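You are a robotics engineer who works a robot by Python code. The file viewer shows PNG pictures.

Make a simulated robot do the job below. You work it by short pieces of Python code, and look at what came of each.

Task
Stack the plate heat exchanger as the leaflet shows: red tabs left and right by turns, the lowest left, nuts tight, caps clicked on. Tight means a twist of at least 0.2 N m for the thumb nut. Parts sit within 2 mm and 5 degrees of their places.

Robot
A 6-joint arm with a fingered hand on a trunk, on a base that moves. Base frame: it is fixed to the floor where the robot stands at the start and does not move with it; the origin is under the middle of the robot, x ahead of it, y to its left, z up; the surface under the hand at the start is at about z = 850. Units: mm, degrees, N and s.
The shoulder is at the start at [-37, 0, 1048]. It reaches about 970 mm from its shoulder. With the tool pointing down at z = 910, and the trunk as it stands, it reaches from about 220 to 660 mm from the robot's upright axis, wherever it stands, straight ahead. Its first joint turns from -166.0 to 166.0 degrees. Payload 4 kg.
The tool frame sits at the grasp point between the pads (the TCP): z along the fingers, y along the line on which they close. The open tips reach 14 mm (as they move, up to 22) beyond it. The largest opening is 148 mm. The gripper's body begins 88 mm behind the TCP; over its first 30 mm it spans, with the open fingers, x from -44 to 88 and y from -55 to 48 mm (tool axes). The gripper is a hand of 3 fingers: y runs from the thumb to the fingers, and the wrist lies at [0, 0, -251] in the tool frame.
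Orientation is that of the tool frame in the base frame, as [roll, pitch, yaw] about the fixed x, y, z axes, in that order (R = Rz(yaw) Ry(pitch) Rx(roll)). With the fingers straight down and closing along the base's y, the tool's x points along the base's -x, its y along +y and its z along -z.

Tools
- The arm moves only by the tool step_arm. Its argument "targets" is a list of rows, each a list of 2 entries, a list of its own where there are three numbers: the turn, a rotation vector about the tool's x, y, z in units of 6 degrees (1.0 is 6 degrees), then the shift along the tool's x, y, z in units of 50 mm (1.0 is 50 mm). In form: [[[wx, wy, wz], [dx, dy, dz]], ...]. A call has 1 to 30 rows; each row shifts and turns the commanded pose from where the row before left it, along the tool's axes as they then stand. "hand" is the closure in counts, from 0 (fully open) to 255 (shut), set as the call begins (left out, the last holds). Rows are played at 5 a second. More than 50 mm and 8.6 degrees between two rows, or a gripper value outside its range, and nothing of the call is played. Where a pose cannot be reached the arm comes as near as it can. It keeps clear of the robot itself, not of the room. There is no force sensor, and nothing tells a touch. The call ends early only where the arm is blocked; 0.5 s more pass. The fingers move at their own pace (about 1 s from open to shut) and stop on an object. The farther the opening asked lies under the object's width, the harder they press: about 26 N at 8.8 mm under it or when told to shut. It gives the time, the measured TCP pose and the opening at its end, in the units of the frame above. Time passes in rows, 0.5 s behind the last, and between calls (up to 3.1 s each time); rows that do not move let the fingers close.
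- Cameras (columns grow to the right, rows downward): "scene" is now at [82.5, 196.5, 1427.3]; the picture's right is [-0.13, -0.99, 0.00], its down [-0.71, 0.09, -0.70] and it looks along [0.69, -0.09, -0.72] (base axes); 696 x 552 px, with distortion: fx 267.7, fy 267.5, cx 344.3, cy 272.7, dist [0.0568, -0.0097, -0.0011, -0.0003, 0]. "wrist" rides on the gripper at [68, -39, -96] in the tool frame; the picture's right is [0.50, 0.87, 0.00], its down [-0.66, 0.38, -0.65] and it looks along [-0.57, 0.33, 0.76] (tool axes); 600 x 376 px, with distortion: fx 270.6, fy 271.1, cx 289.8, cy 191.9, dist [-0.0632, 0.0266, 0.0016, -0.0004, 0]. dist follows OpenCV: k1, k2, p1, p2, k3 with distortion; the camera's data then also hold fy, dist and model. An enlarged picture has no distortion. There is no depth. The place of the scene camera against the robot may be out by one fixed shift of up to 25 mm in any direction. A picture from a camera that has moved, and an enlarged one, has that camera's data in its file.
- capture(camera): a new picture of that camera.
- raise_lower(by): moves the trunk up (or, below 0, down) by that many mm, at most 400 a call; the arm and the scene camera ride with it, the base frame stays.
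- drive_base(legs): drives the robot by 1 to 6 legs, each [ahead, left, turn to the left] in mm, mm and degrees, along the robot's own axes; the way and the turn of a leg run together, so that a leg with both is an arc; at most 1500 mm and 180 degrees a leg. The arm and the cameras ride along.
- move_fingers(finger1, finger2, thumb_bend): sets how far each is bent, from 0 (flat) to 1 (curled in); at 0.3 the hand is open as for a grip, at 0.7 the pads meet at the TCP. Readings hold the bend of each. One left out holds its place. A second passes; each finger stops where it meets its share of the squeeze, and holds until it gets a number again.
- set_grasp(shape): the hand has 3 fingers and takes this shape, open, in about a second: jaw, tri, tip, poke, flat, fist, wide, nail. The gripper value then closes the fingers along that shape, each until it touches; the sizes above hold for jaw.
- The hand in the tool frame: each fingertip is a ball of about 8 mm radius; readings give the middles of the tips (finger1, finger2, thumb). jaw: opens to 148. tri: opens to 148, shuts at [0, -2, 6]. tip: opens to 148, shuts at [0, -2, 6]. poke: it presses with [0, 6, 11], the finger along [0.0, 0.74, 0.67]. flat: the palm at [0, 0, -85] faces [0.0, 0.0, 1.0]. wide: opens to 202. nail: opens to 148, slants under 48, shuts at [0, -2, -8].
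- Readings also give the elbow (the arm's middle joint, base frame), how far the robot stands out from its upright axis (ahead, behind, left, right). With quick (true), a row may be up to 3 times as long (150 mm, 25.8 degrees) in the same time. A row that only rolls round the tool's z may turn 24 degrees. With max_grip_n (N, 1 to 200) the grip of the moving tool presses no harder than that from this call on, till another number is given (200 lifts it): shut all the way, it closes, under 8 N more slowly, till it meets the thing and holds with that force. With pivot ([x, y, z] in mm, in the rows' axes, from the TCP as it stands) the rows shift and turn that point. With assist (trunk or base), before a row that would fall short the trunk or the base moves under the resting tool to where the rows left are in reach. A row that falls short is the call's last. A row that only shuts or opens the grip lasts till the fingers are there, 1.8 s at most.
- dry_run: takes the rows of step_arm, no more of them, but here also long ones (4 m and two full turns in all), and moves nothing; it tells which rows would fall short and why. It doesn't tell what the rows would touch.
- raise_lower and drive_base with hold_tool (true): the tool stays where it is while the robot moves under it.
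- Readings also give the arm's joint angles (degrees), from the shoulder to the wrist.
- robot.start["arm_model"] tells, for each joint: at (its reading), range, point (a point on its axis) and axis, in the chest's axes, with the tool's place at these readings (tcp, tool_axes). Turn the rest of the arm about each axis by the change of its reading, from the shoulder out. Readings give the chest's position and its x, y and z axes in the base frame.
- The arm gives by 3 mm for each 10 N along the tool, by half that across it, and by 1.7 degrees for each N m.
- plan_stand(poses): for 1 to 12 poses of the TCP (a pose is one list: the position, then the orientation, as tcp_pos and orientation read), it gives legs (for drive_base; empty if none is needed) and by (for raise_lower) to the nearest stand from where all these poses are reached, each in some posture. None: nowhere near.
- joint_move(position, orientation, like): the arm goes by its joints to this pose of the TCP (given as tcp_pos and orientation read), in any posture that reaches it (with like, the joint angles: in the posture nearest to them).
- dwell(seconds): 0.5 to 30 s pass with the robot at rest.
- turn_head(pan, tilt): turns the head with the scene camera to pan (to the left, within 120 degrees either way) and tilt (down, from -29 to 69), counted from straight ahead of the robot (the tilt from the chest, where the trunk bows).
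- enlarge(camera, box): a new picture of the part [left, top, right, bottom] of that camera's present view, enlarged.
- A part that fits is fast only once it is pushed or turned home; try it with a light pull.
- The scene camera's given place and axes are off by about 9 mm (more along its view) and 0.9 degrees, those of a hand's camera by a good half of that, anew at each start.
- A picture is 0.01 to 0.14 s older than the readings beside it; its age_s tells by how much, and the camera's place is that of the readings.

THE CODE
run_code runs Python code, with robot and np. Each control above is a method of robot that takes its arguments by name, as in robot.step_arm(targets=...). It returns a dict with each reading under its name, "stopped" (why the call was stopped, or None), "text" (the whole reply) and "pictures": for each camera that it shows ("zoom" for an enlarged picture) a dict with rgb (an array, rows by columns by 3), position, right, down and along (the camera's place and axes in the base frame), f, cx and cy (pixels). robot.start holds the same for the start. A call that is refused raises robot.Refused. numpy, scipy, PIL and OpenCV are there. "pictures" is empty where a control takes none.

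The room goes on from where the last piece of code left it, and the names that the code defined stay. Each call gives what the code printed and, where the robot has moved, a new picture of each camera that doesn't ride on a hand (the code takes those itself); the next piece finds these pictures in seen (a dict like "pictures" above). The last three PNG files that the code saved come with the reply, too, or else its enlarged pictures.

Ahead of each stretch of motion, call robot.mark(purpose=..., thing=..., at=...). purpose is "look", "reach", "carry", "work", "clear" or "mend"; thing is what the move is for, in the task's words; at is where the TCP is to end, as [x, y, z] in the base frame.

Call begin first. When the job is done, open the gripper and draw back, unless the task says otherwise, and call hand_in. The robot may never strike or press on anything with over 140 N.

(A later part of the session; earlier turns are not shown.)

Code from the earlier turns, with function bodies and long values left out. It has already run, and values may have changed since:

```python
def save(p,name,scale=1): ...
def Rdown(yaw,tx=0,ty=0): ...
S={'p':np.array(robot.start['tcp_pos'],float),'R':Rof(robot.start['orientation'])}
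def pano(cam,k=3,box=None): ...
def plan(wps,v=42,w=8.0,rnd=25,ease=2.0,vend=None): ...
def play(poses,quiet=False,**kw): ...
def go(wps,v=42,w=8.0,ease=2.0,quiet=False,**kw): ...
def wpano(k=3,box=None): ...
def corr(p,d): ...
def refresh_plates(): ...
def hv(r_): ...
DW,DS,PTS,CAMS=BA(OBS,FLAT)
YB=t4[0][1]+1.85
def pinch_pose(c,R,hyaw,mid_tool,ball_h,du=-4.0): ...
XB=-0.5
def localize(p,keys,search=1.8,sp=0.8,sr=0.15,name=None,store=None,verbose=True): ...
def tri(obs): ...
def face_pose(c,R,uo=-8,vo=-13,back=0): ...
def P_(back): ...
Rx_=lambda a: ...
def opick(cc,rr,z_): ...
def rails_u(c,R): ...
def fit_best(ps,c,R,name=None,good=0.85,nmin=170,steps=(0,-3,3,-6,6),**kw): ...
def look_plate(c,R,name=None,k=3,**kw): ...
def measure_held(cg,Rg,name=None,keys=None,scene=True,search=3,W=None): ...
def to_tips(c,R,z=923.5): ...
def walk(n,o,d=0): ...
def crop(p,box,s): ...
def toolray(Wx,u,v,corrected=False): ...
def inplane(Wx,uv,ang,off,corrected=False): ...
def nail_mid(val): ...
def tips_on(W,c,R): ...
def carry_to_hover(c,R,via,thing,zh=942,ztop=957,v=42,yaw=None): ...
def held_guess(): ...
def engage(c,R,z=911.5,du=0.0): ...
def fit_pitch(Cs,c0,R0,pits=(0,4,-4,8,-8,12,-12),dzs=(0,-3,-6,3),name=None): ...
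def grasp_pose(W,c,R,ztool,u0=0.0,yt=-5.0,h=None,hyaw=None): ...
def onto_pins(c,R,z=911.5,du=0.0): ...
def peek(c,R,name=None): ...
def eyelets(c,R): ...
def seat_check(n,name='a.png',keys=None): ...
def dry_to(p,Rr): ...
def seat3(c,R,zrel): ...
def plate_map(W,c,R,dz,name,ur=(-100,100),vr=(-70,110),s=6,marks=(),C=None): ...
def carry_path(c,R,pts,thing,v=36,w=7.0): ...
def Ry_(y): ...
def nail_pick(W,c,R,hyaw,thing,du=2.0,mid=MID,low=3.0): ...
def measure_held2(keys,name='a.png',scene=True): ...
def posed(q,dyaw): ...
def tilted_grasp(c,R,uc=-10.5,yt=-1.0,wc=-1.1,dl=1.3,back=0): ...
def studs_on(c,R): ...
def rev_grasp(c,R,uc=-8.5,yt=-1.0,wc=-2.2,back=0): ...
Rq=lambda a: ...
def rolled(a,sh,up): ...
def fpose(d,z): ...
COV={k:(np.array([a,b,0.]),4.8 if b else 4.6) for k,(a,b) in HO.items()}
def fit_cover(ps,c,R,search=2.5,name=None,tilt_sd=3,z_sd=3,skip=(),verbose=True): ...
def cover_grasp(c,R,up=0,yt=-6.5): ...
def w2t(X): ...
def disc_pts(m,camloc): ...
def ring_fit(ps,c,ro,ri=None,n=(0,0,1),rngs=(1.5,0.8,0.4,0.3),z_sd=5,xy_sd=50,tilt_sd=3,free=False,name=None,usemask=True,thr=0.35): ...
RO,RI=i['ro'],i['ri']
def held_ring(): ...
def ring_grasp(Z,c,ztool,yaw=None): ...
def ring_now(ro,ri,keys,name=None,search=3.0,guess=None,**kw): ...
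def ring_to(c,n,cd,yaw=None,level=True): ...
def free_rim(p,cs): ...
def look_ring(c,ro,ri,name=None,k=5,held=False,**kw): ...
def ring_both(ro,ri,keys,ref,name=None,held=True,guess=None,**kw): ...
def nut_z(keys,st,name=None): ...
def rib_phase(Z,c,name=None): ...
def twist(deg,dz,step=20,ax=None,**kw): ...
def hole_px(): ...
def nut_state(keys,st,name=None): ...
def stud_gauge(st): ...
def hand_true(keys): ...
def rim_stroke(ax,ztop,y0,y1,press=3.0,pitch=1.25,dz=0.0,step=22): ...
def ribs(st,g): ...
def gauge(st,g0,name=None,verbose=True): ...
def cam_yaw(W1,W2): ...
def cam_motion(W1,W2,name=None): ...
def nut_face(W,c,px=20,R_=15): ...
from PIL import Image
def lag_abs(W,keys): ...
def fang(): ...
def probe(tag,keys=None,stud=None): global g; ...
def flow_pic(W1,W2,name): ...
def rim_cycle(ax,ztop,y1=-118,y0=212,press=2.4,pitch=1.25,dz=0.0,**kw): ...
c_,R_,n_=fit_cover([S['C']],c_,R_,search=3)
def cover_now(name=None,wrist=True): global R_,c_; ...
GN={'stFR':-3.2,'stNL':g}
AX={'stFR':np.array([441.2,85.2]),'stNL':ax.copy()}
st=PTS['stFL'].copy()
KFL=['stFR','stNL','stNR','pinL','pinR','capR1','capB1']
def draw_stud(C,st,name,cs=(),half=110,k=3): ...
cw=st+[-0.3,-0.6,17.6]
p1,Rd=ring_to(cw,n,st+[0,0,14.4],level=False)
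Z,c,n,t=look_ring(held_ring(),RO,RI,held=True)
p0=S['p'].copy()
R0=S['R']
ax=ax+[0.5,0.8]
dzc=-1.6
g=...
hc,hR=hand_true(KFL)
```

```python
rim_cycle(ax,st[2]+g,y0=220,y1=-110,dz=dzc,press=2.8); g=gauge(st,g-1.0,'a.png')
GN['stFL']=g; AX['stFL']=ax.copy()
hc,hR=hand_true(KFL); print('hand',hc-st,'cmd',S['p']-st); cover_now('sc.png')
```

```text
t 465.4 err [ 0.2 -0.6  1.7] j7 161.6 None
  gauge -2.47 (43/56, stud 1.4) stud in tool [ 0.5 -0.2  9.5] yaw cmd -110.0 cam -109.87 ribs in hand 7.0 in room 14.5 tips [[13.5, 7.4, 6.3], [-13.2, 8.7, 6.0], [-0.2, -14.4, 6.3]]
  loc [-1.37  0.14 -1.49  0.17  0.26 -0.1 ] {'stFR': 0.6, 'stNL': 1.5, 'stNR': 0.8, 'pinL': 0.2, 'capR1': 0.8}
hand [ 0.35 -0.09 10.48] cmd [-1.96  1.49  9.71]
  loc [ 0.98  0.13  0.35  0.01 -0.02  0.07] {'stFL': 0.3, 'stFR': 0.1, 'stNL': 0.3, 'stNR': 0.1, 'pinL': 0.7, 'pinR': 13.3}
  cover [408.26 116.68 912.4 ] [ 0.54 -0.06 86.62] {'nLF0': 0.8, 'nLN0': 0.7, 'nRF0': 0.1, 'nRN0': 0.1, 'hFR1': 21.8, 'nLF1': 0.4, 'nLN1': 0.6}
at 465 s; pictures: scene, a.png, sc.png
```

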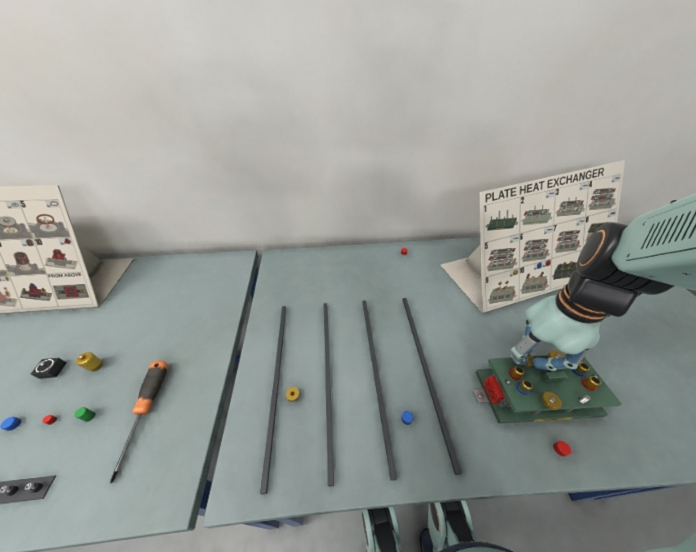

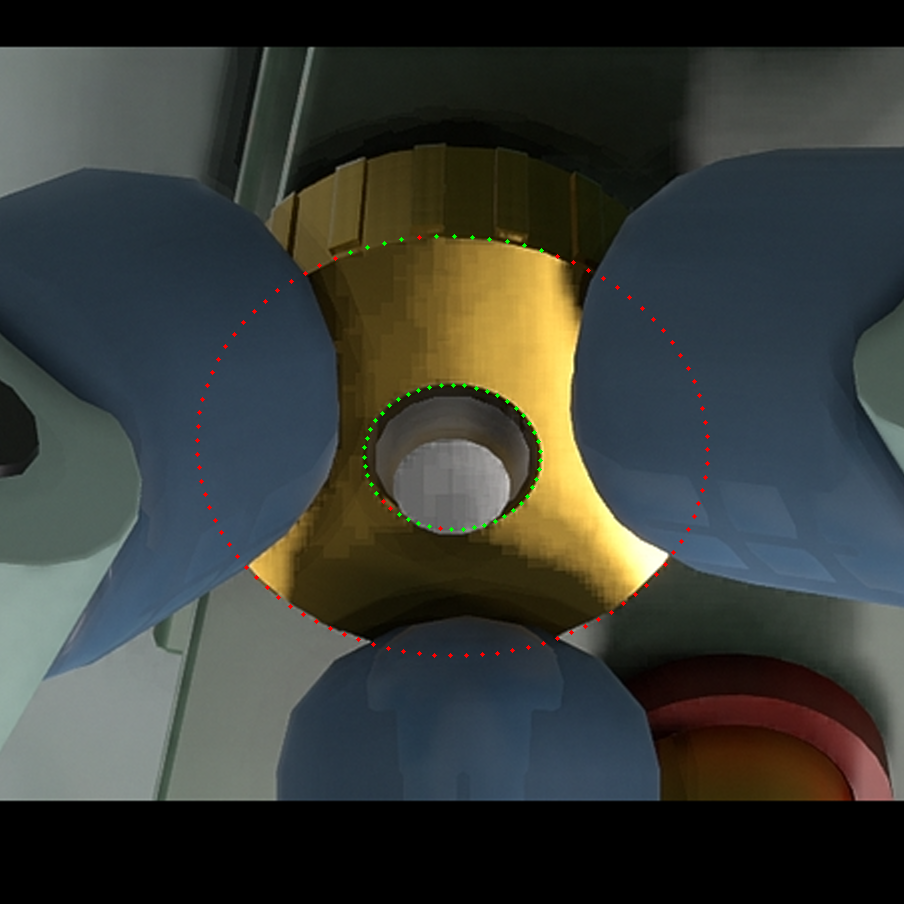

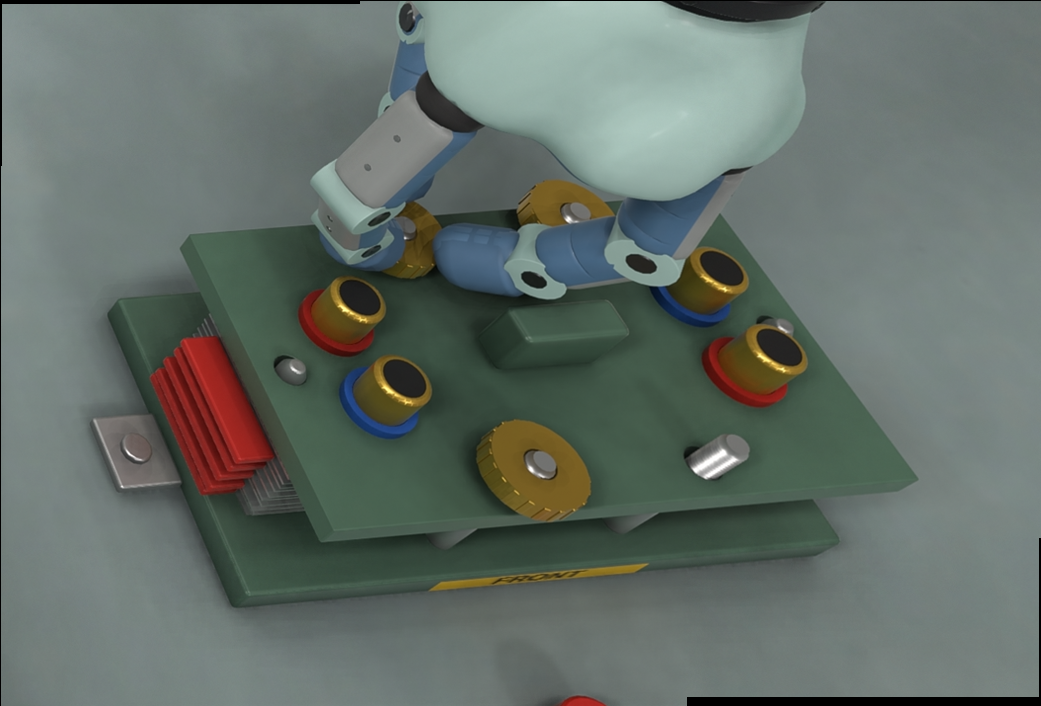

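```python
c4=PTS['nut4'].copy(); hov=c4+[0,0,32]
robot.mark(purpose='reach',thing='fourth thumb nut',at=[*map(float,hov)])
p0=S['p'].copy()
wps=[(p0+[0,0,22],Rdown(-106),14),([465,235,970],Rdown(-60)),([472,520,935],Rdown(35)),(hov,Rdown(57))]
ps=plan(wps,v=42,w=18); print(len(ps))
play(ps,hand=hv(28),max_grip_n=200,quick=True)
Z,c,n,t=look_ring(c4,RO,RI,name='ring.png',tilt_sd=0.1)
```

```text
16
time_s: 469.0 | tcp_pos: [467.4, 605.8, 891.4] | orientation: [179.8, 0.0, 56.6] | gripper_width: 40.8 | bend: [0.59, 0.59, 0.59] | fingertips: [[23.5, 14.1, 6.0], [-25.1, 14.3, 6.1], [-0.2, -27.4, 5.6]] | joint angles: [-41.9, 15.1, 0.0, 116.2, -10.8, 41.5, 82.7] | robot x, y, heading: [170.1, 329.8, -0.1] | stopped: None
   err [ 2.8  -1.13 -3.85] [-0.2 -0.   0.4]
  ring [463.92 605.72 862.85] tilt [-0.02 -0.01] 88 133 in tool [-3.5  -3.43 28.25] [ 0.1 -0.3] radii [27.41 28.89 27.4 ] z [6.  6.1 5.6]
at 469 s; pictures: scene, ring.png
```

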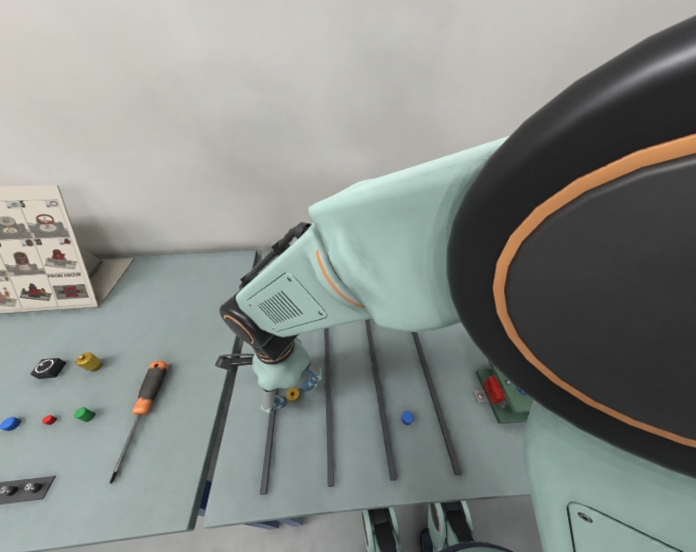

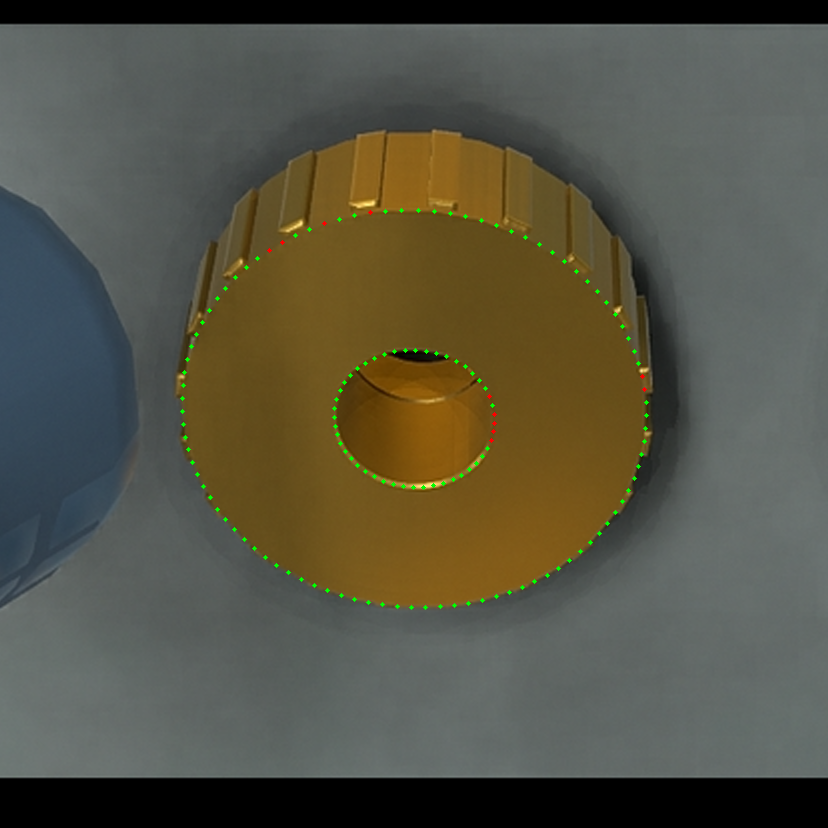

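```python
pg,Rd=ring_grasp(Z,c,3.2); print(pg)
robot.mark(purpose='reach',thing='fourth thumb nut',at=[*map(float,c+[0,0,3])])
go([(pg+[0,0,12],Rd),(pg,Rd)],v=13,ease=1.2,quiet=True)
Z,c,n,t=look_ring(c,RO,RI,tilt_sd=0.1)
d=S['R']@(t-[XB,YB,2.7]); d=np.clip(d,-1.2,1.2); print(d)
play([(pg+d,Rd)]*4,hand=255,max_grip_n=15)
Z,c,n,t=look_ring(c,RO,RI,held=True,name='ring.png')
```

```text
[459.91 606.37 870.18]
  ring [464.82 605.86 863.25] tilt [ 0.   -0.05] 95 135 in tool [-0.79  0.34  3.29] [ 0.07 -0.18] radii [27.41 28.89 27.4 ] z [6.  6.1 5.6]
[-0.15 -0.25 -0.59]
time_s: 471.8 | tcp_pos: [463.5, 606.4, 865.5] | orientation: [179.9, -0.1, 56.5] | gripper_width: 21.2 | bend: [0.66, 0.64, 0.64] | fingertips: [[14.8, 8.5, 4.8], [-16.3, 10.1, 5.5], [-0.6, -17.4, 4.4]] | joint angles: [-41.7, 17.5, 0.0, 117.9, -11.6, 37.3, 83.8] | robot x, y, heading: [170.1, 329.8, -0.1] | stopped: None
   err [ 3.73  0.28 -4.09] [-0.1  0.1  0.5]
  ring [464.61 602.13 862.49] tilt [-0.04 -0.26] 53 81 in tool [-3.65  2.14  2.4 ] [ 0.25 -0.36] radii [17.07 19.18 17.41] z [4.8 5.5 4.4]
at 472 s; pictures: scene, ring.png
```

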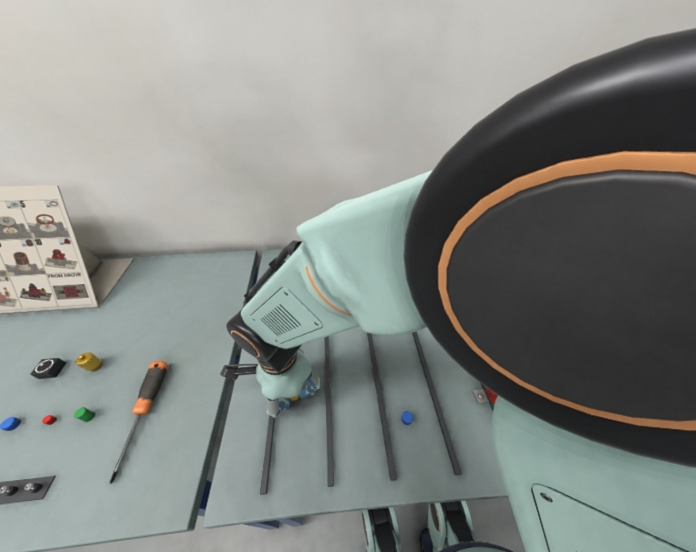

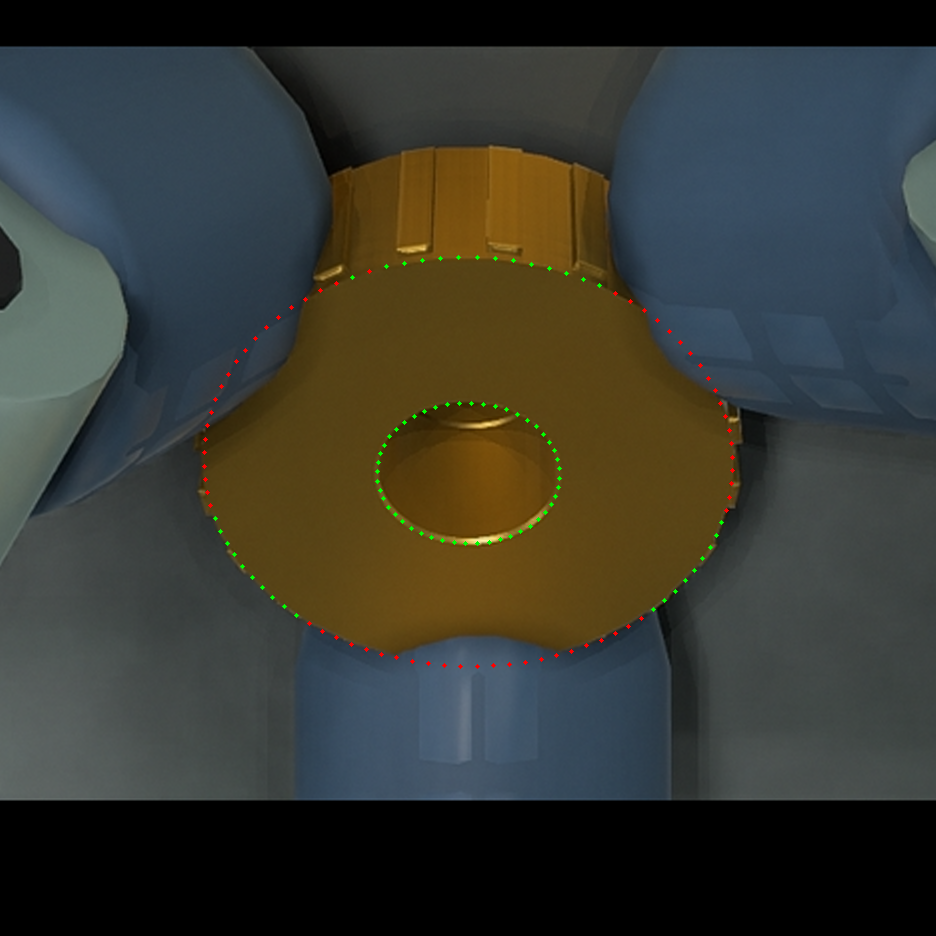

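```python
PTS.pop('nut4',None); st=PTS['stNR'].copy(); KNR=['stFR','stFL','stNL','pinL','pinR','capR1','capB1','capB2']
Rd=Rdown(140); tt=np.array([-2.8,1.8,1.8]); pd_=st+[0,0,19]-Rd@tt-[2.0,-1,0]
robot.mark(purpose='carry',thing='fourth thumb nut',at=[*map(float,st+[0,0,21])])
p0=S['p'].copy()
wps=[(p0+[0,0,16],Rdown(57),10),([470,470,940],Rdown(80)),([440,270,970],Rdown(110)),([376,108,970],Rdown(137)),(pd_,Rd,16)]
go(wps,v=42,w=8)
c,n=ring_both(RO,RI,KNR,st,name='ring.png'); save(S['W'],'w_now.png',0.6)
Sp=pano('scene',6,[460,320,640,440]); CS=localize(corr(Sp,DS),KNR,search=3.5,sp=2,sr=0.2)
Image.fromarray(np.hstack([draw_stud(S['C'],st,'',[(c,13),(c,4.5)]),draw_stud(CS,st,'',[(c,13),(c,4.5)])])).save('a.png')
```

```text
time_s: 475.8 | tcp_pos: [361.1, 91.1, 946.9] | orientation: [180.0, 0.2, 139.8] | gripper_width: 20.4 | bend: [0.66, 0.64, 0.65] | fingertips: [[13.6, 7.6, 5.0], [-17.1, 9.9, 5.5], [-0.1, -15.6, 4.6]] | joint angles: [50.0, -3.3, 0.0, 132.2, 11.2, 44.8, -107.5] | robot x, y, heading: [170.1, 329.8, -0.1] | stopped: None
   err [-1.56  1.   -3.43] [ 0.  -0.2  0.2]
  ring [366.19  90.11 943.51] tilt [-0.18  0.08] 54 76 in tool [-4.6   2.62  3.61] [0.13 0.03] radii [15.58 19.76 15.6 ] z [5.  5.5 4.6]
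  loc [-0.88  1.18  0.96  0.14  0.05  0.29] {'stFL': 0.6, 'stNL': 1.0, 'pinL': 0.3, 'pinR': 1.1, 'capR1': 0.5, 'capB1': 0.3}
  true [367.28  89.14 943.34] tilt [-0.08 -0.17]
  wrist [-0.68  0.45 13.81]  both [-2.49  0.86 16.25] tilt [ 0.78 -0.2 ] 51 106
  loc [ 2.56  1.23  0.42  0.08 -0.13  0.03] {'stFR': 0.6, 'stFL': 0.1, 'stNL': 0.7, 'pinL': 0.5, 'pinR': 0.8}
at 476 s; pictures: scene, ring.png, w_now.png, a.png
```

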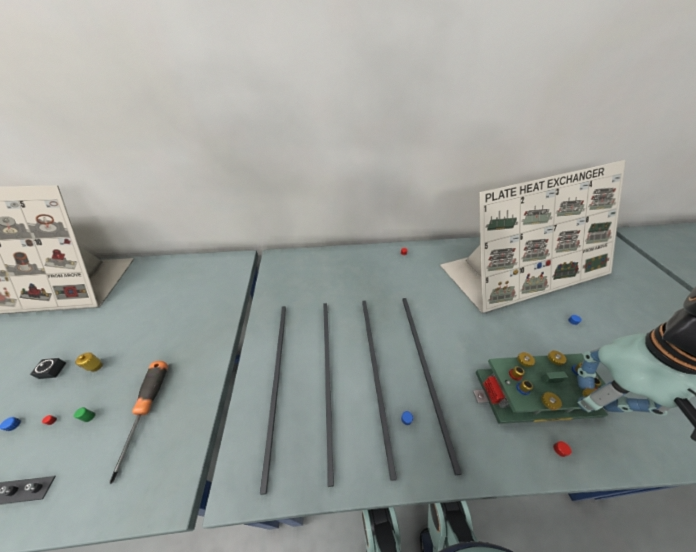

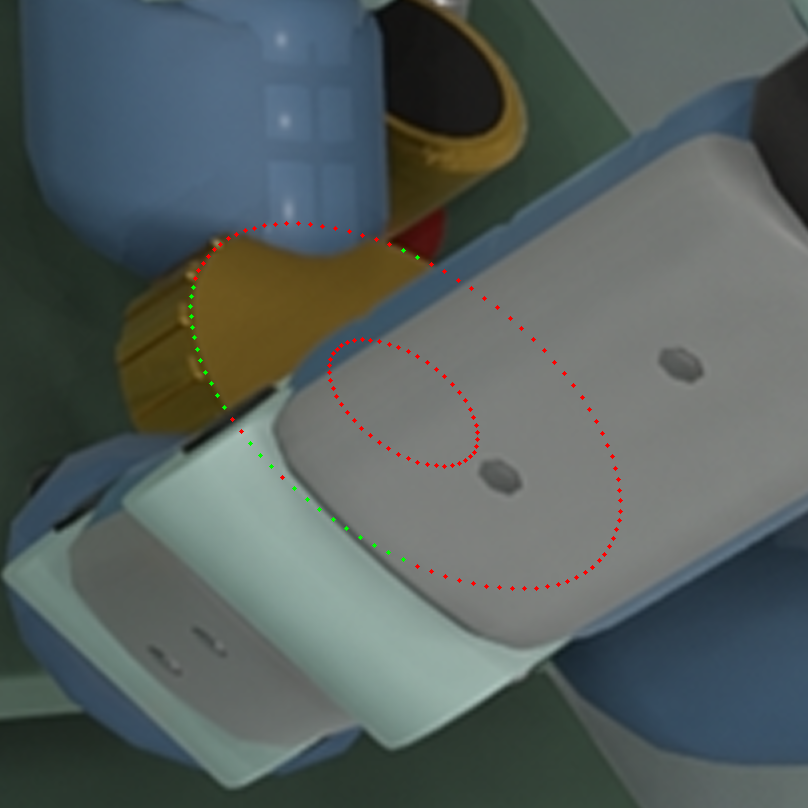

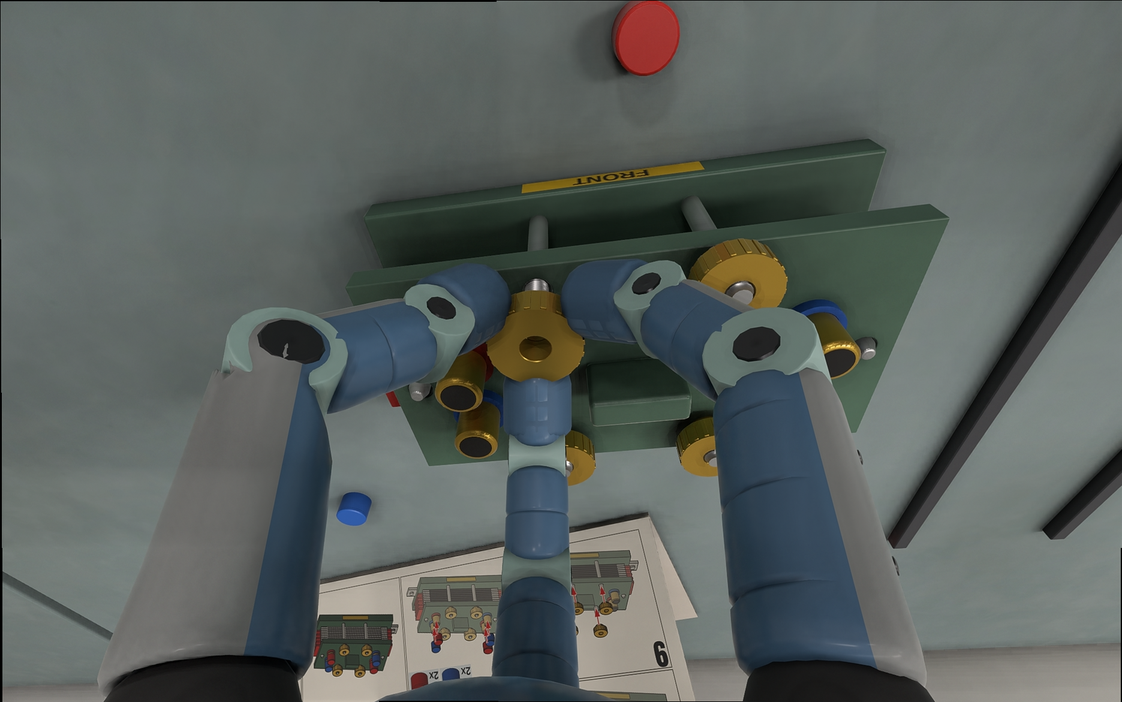

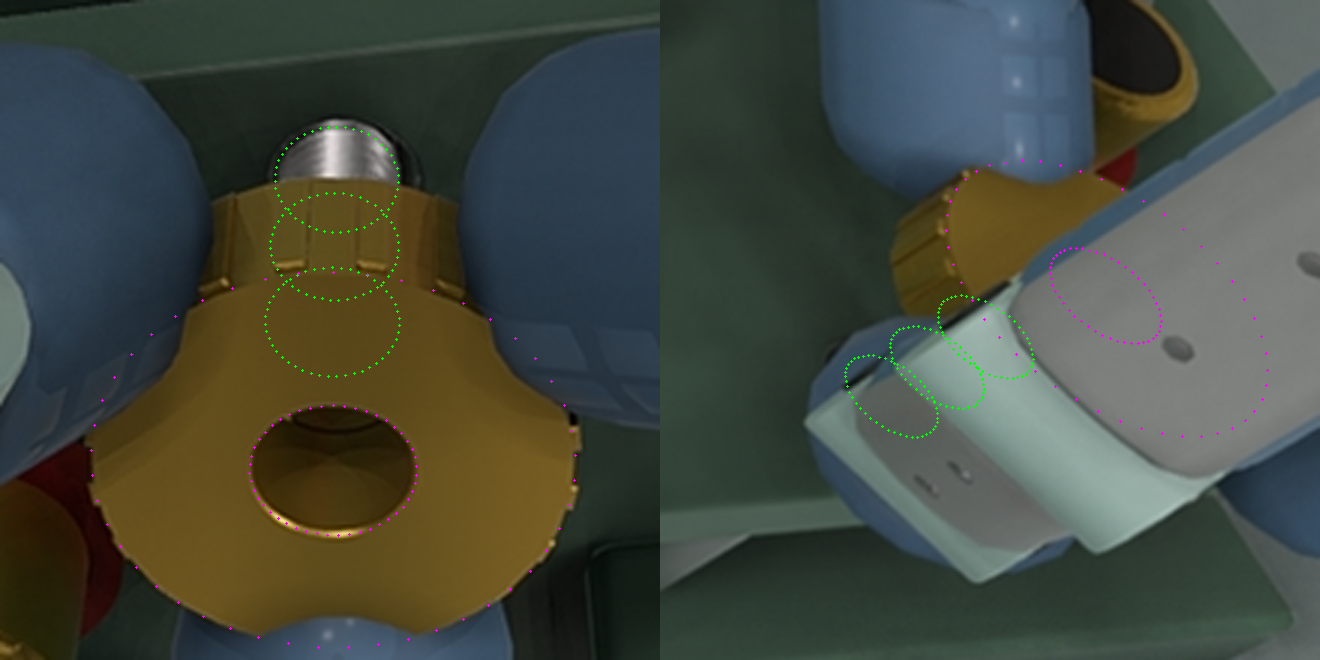

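```python
cw=st+[-2.0,0.8,15.7]
p1,Rd=ring_to(cw,n,st+[0,0,15.0],level=False)
robot.mark(purpose='carry',thing='fourth thumb nut',at=[*map(float,p1-[0,0,14])])
play([(p1,Rd),(p1-[0,0,3],Rd),(p1-[0,0,7],Rd),(p1-[0,0,11],Rd),(p1-[0,0,14],Rd)])
Z,c,n,t=look_ring(held_ring(),RO,RI,held=True); save(Z,'a.png',1.3); g=gauge(st,1.5)
```

```text
time_s: 477.1 | tcp_pos: [364.3, 89.3, 932.2] | orientation: [-179.9, 0.2, 139.8] | gripper_width: 20.5 | bend: [0.66, 0.64, 0.65] | fingertips: [[13.6, 7.6, 5.0], [-17.3, 9.0, 5.3], [0.8, -16.7, 5.3]] | joint angles: [49.2, -1.4, 0.0, 132.9, 11.6, 42.1, -107.3] | robot x, y, heading: [170.0, 329.8, -0.1] | stopped: None
   err [-0.36 -0.   -3.43] [ 0.1 -0.2  0.2]
  ring [367.88  89.63 929.07] tilt [-0.25  0.13] 54 83 in tool [-3.19  1.74  1.73] [-0.05  0.17] radii [15.58 19.5  16.72] z [5.  5.3 5.3]
  gauge 1.70 (33/49, stud 1.3) stud in tool [-1.2  0.6  1.3] yaw cmd 140.0 cam 139.82 ribs in hand 10.7 in room 15.8 tips [[13.6, 7.6, 5.0], [-17.3, 9.0, 5.3], [0.8, -16.7, 5.3]]
at 477 s; pictures: scene, a.png
```

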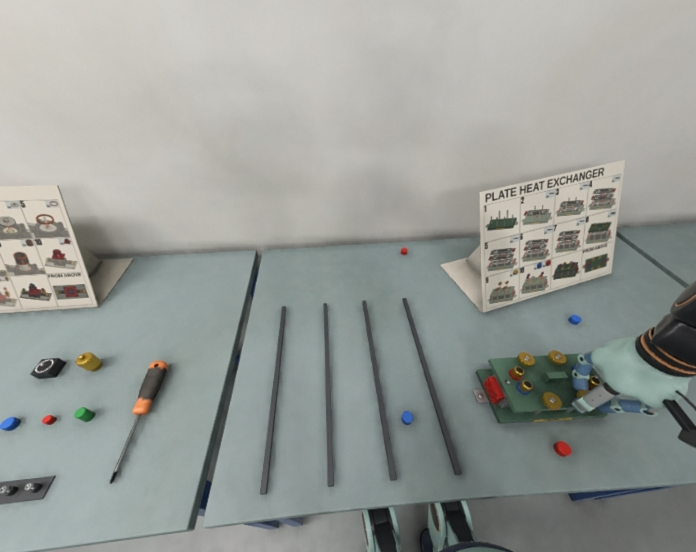

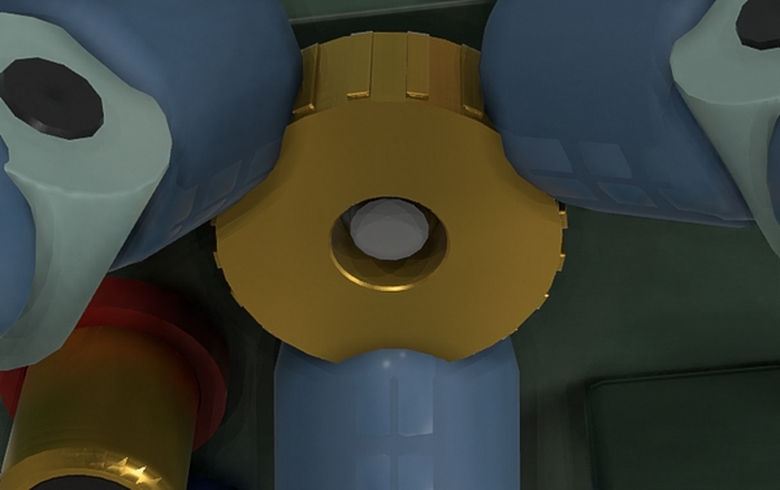

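```python
p0=S['p'].copy(); R0=S['R']
ax=(p0+R0@(np.array([-2.6,1.4,0])-[XB,YB,0]))[:2]; print(ax-st[:2]); dzc=-3.0
robot.mark(purpose='work',thing='fourth thumb nut',at=[*map(float,st[:2]),940.])
play([(p0,R0),(np.r_[(ax+p0[:2])/2,p0[2]+7],Rdown(143)),(np.r_[ax,st[2]+g+18-dzc],Rdown(158)),(np.r_[ax,st[2]+g+18-dzc],Rdown(181)),(np.r_[ax,st[2]+g+17.5-dzc],Rdown(203))],hand=hv(23.5),max_grip_n=200,quick=True,quiet=True); S['yaw']=203
g=gauge(st,g); hc,hR=hand_true(KNR); print('hand',hc-st,'cmd',S['p']-st, S['r']['joint angles']); save(S['W'],'w_now.png',0.6)
```

```text
[-1.    0.09]
  gauge 1.72 (46/59, stud 1.6) stud in tool [ 0.7  0.8 19.6] yaw cmd -157.0 cam -157.31 ribs in hand 3.0 in room 17.6 tips [[19.7, 12.2, 5.6], [-21.1, 12.2, 5.5], [0.1, -23.1, 5.7]]
  loc [-2.12 -0.66 -0.72 -0.02 -0.22  0.7 ] {'stFR': 0.3, 'stFL': 0.5, 'stNL': 0.4, 'pinL': 10.5, 'pinR': 4.0, 'capR1': 0.4, 'capB2': 18.8}
hand [ 1.07 -0.86 19.79] cmd [-1.    0.09 22.2 ] [49.6, -2.9, 0.0, 131.1, 11.4, 45.5, -170.1]
at 479 s; pictures: scene, w_now.png
```

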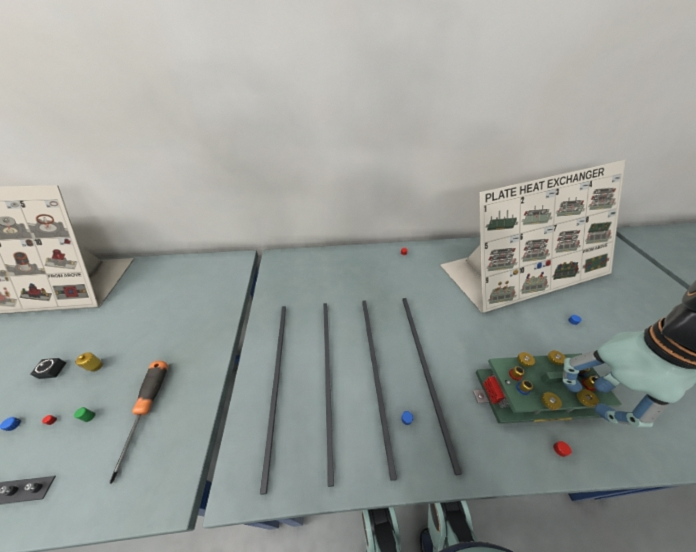

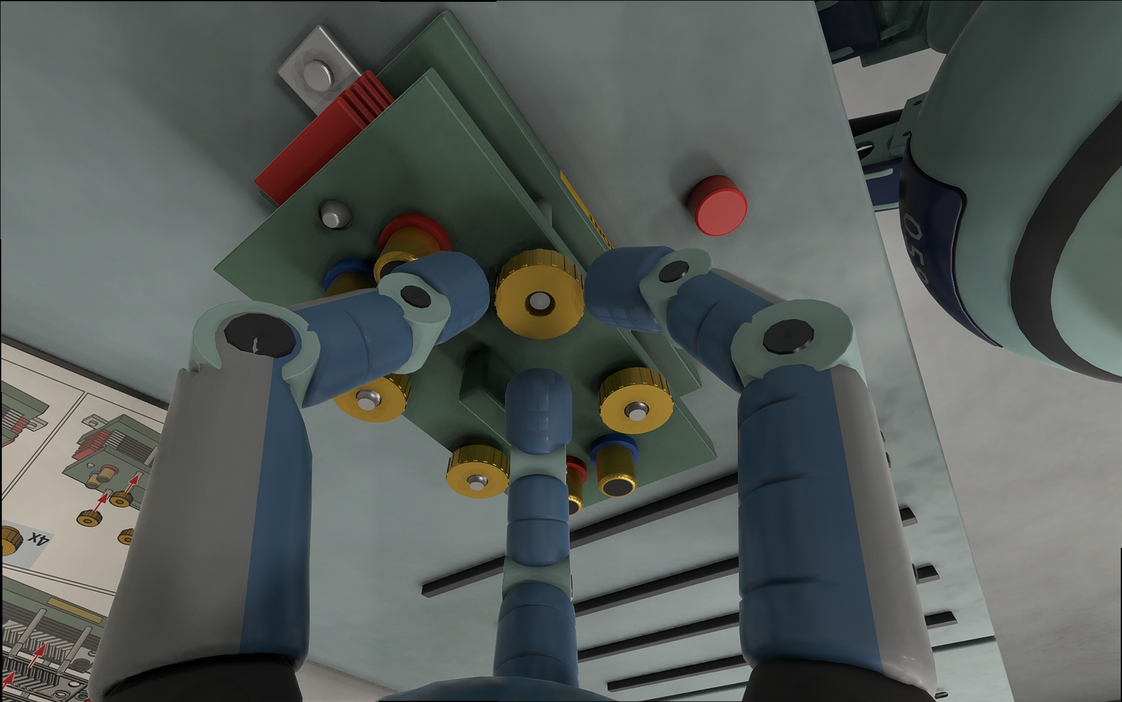

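```python
ax=ax+[-0.7,0.6]; dzc=-2.5
for k in range(4):
    rim_cycle(ax,st[2]+g,y0=203,y1=-127,dz=dzc,press=2.6,**(dict(hand=hv(15)) if k==0 else {})); g0=g; g=gauge(st,g-1.0,'a.png')
    if g0-g<0.5: break
hc,hR=hand_true(KNR); print('hand',hc-st,'cmd',S['p']-st); save(S['W'],'w_now.png',0.6)
```

```text
t 482.5 err [ 0.6  0.1 -1.6] j7 160.5 None
  gauge 0.78 (32/43, stud 1.6) stud in tool [ 0.4 -0.2 11.5] yaw cmd -127.0 cam -127.53 ribs in hand 16.4 in room 6.2 tips [[13.9, 6.6, 4.0], [-12.5, 7.7, 3.8], [0.6, -11.9, 4.0]]
  t 488.8 err [-1.   0.8 -0.8] j7 159.0 None
  gauge -0.35 (37/60, stud 1.7) stud in tool [ 0.4 -0.7 12.8] yaw cmd -127.0 cam -126.87 ribs in hand 1.2 in room 9.1 tips [[14.4, 8.8, 6.5], [-11.8, 7.7, 6.3], [-0.3, -15.3, 5.6]]
  t 495.1 err [-0.6  1.6 -2.2] j7 159.3 None
  gauge -1.49 (33/56, stud 1.6) stud in tool [-0.4 -1.  11.8] yaw cmd -127.0 cam -126.88 ribs in hand 8.5 in room 16.2 tips [[14.8, 8.2, 6.2], [-11.8, 7.7, 4.6], [-0.3, -15.3, 5.6]]
  t 501.4 err [-0.7  1.4 -0.6] j7 160.1 None
  gauge -2.37 (45/59, stud 1.6) stud in tool [ 0.7 -0.7  9.5] yaw cmd -127.0 cam -127.07 ribs in hand 17.3 in room 7.6 tips [[13.7, 9.4, 6.5], [-10.4, 7.7, 5.7], [-0.3, -15.3, 5.6]]
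  loc [-1.86 -0.41 -0.91  0.03 -0.08 -0.03] {'stFR': 18.4, 'pinL': 7.8, 'pinR': 0.0, 'capB2': 2.8}
hand [0.19 1.2  9.91] cmd [-1.7   0.69 11.06]
at 501 s; pictures: scene, a.png, w_now.png
```

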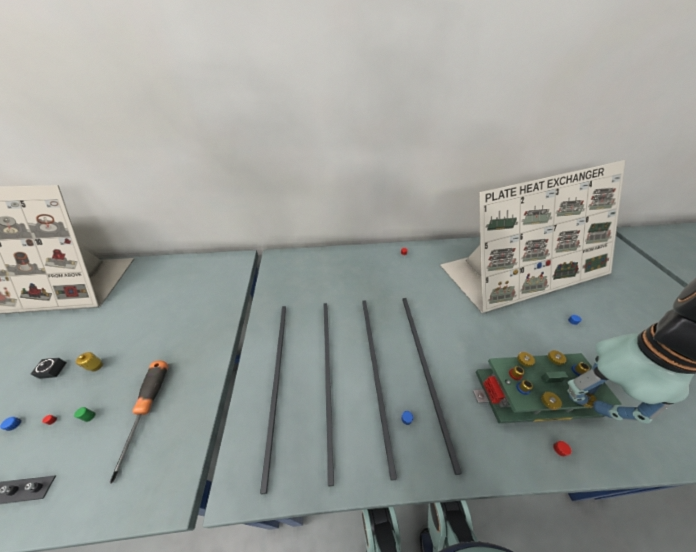

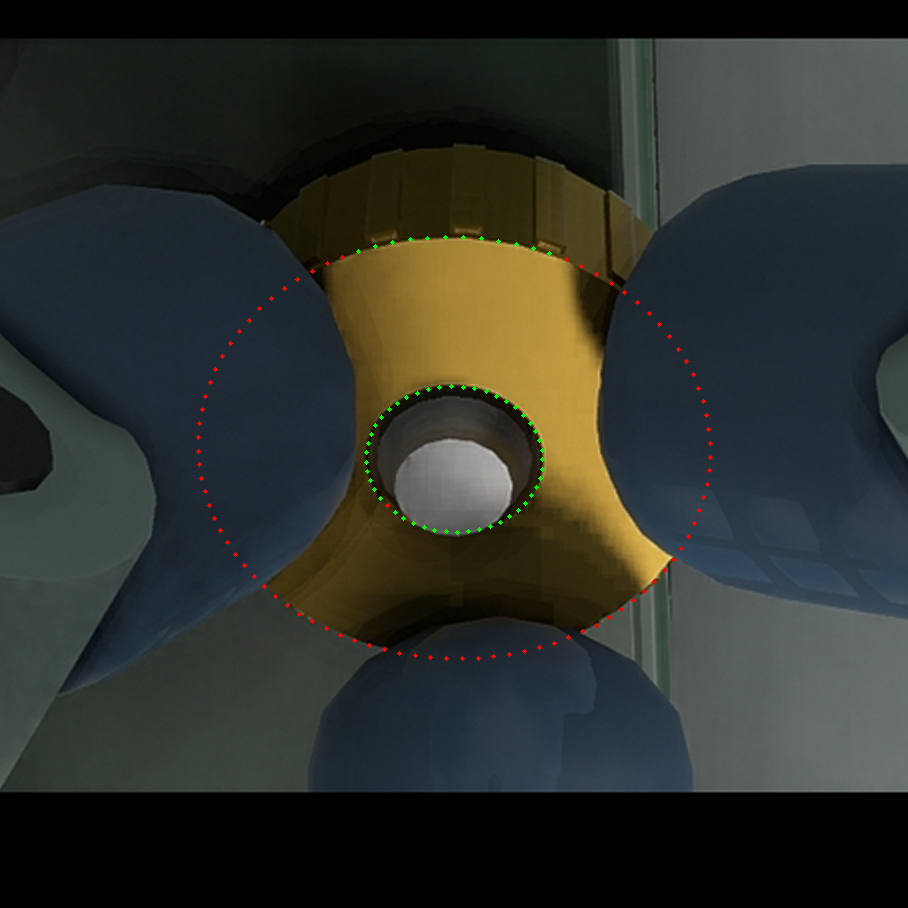

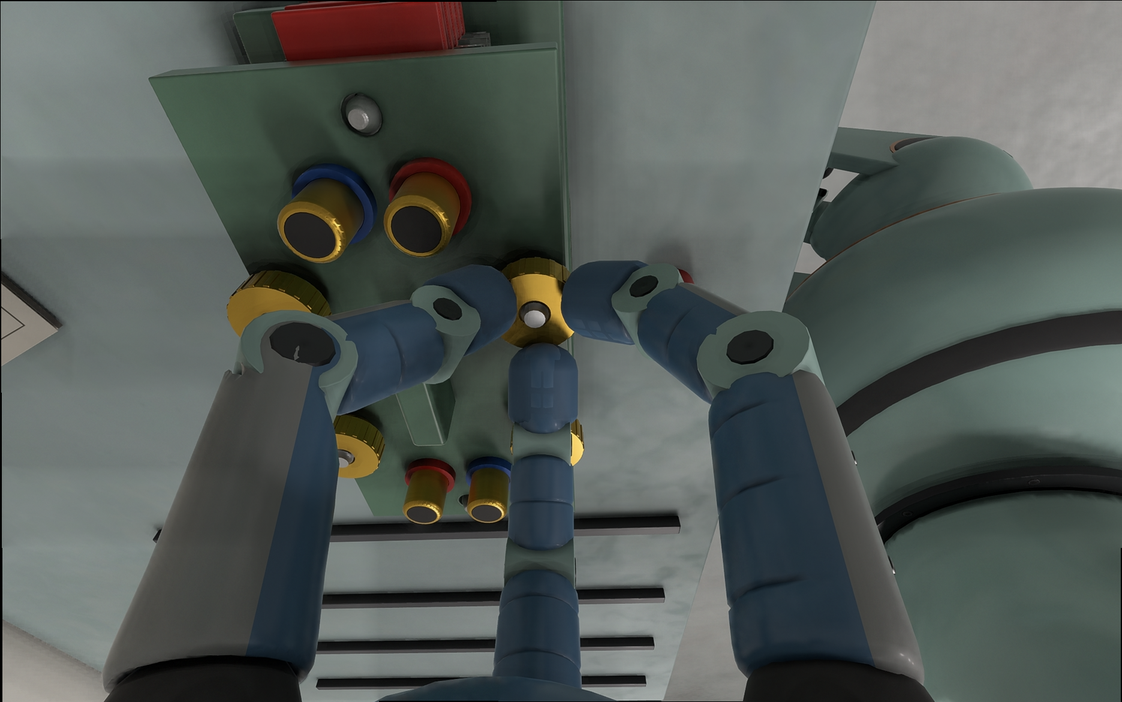

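```python
GN['stNR']=g; ax=ax+[0,-0.5]; AX['stNR']=ax.copy()
def firm_cycle(ax,ztop,y0,y1,press,dz,step=20,**kw):
    ya=S['yaw']; zt=ztop+13.8-dz; ps=[]
    if S['p'][2]<zt+1: ps=[(np.r_[ax,zt+2.8],Rdown(ya))]
    if abs(ya-y0)>1:
        n=int(np.ceil(abs(y0-ya)/25.4)); ps+=[(np.r_[ax,zt+(3.8 if k<n-1 else 2.0)],Rdown(y)) for k,y in enumerate(np.linspace(ya,y0,n+1)[1:])]
    ps+=[(np.r_[ax,zt-press/2],Rdown(y0)),(np.r_[ax,zt-press],Rdown(y0))]; n=int(np.ceil(abs(y0-y1)/step))
    ps+=[(np.r_[ax,zt-press-0.6*(y0-y)/360],Rdown(y)) for y in np.linspace(y0,y1,n+1)[1:]]
    print(len(ps),'rows'); r=play(ps,quick=True,quiet=True,**kw); S['yaw']=y1; print('  t',r['time_s'],'err',(S['mp']-S['p']).round(1),'j7',r['joint angles'][-1],r['stopped']); return r
robot.mark(purpose='work',thing='fourth thumb nut',at=[*map(float,st[:2]),938.])
firm_cycle(ax,st[2]+g,203,-97,8.5,dzc,step=22,hand=hv(12.5))
g=gauge(st,g-0.5,'a.png'); WA=wpano(3); save(WA,'w_now.png',0.6); print(fang())
```

```text
30 rows
  t 507.8 err [-1.8  1.1  5.9] j7 129.5 None
  gauge -2.27 (33/43, stud 1.3) stud in tool [ 0.3 -1.   9.7] yaw cmd -97.0 cam -97.03 ribs in hand 14.8 in room 16.5 tips [[11.1, 8.9, 4.8], [-12.2, 7.3, 4.7], [-0.6, -12.7, 5.4]]
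(array([ 39., 149., -93.]), array([14.2, 14.2, 12.7]))
at 508 s; pictures: scene, a.png, w_now.png
```

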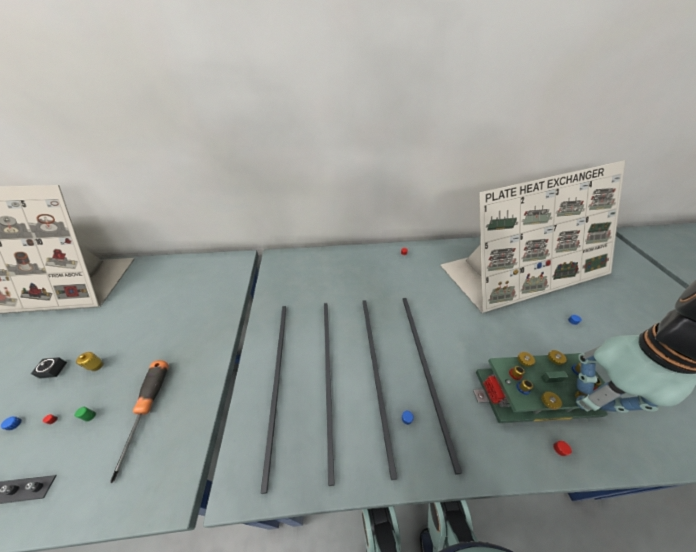

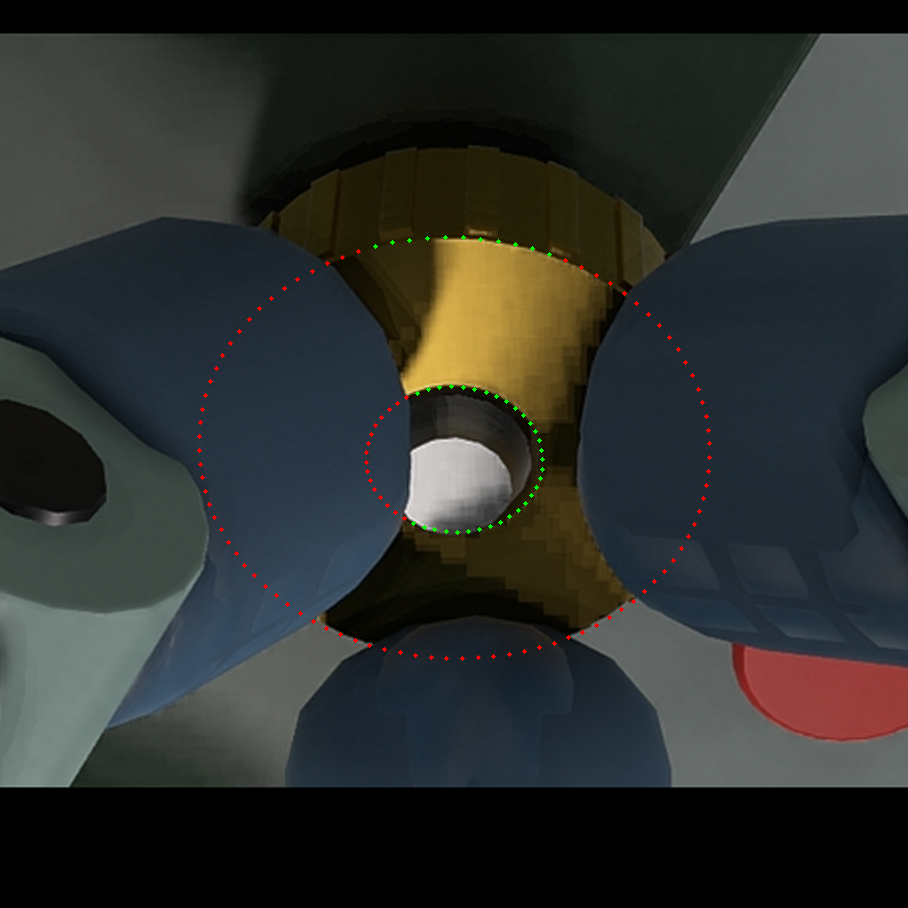

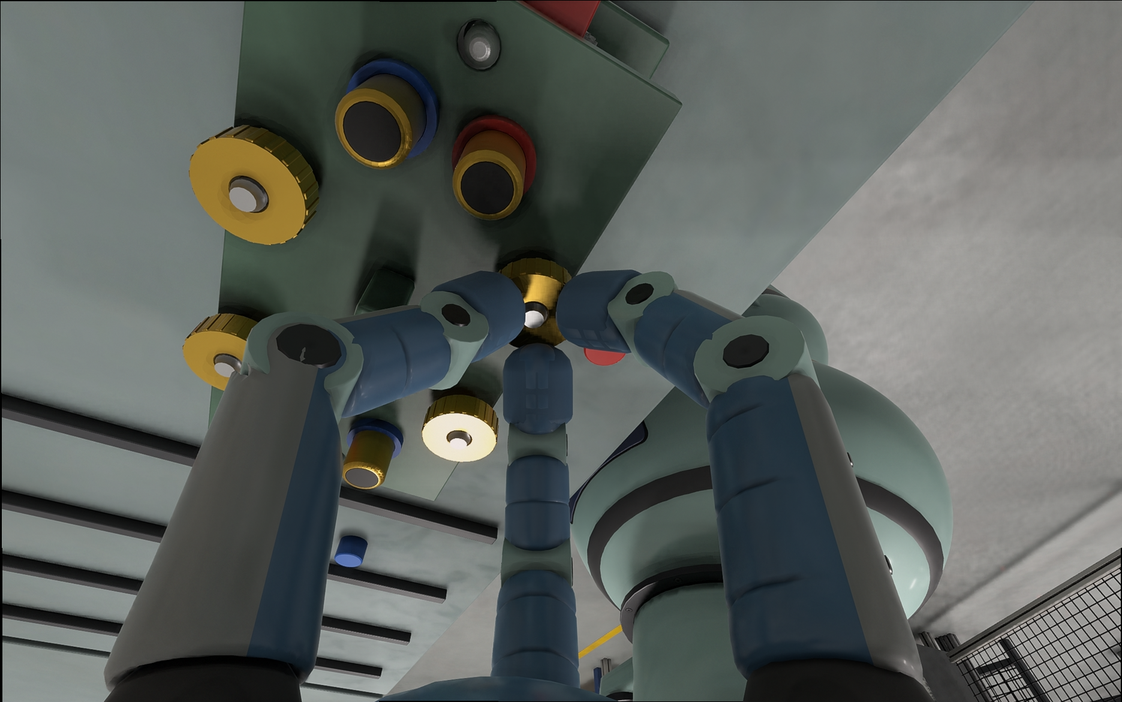

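```python
g=-2.42; zt=st[2]+g+13.8-dzc
play([(np.r_[ax,zt-3],Rdown(-97)),(np.r_[ax,zt+2.5],Rdown(-97))],quiet=True)
WB=wpano(3); cam_motion(WA,WB); g=gauge(st,g,'a.png')
cover_now(wrist=False)
for k,nm in(('nLF','nzLF'),('nLN','nzLN'),('nRF','nzRF'),('nRN','nzRN')): print(nm,PTS[nm],c_+R_@COV[k][0])
```

```text
hand turned [ 0.18  0.39 -1.07] shifted [ 0.1  -0.17  0.68] n 153 median res 0.19
  gauge -2.31 (32/41, stud 1.3) stud in tool [ 0.1 -0.8 10.4] yaw cmd -97.0 cam -97.00 ribs in hand 14.4 in room 16.5 tips [[11.0, 9.3, 6.7], [-12.2, 7.3, 4.7], [-0.6, -12.7, 5.4]]
  loc [ 2.52  0.13  0.08  0.05 -0.11  0.17] {'stFL': 0.2, 'stFR': 0.7, 'stNL': 0.4, 'stNR': 10.1, 'pinL': 0.4, 'pinR': 0.9}
  cover [407.88 116.45 912.32] [ 0.81  0.02 86.44] {'nLF0': 0.0, 'nLN0': 0.0}
nzLF [423.27 175.78 933.23] [424.86 175.42 932.54]
nzLN [397.31 177.27 933.23] [398.92 177.03 932.91]
nzRF [416.41  56.18 933.23] [417.43  55.85 932.59]
nzRN [390.45  57.67 933.23] [391.48  57.47 932.96]
at 509 s; pictures: scene, a.png
```

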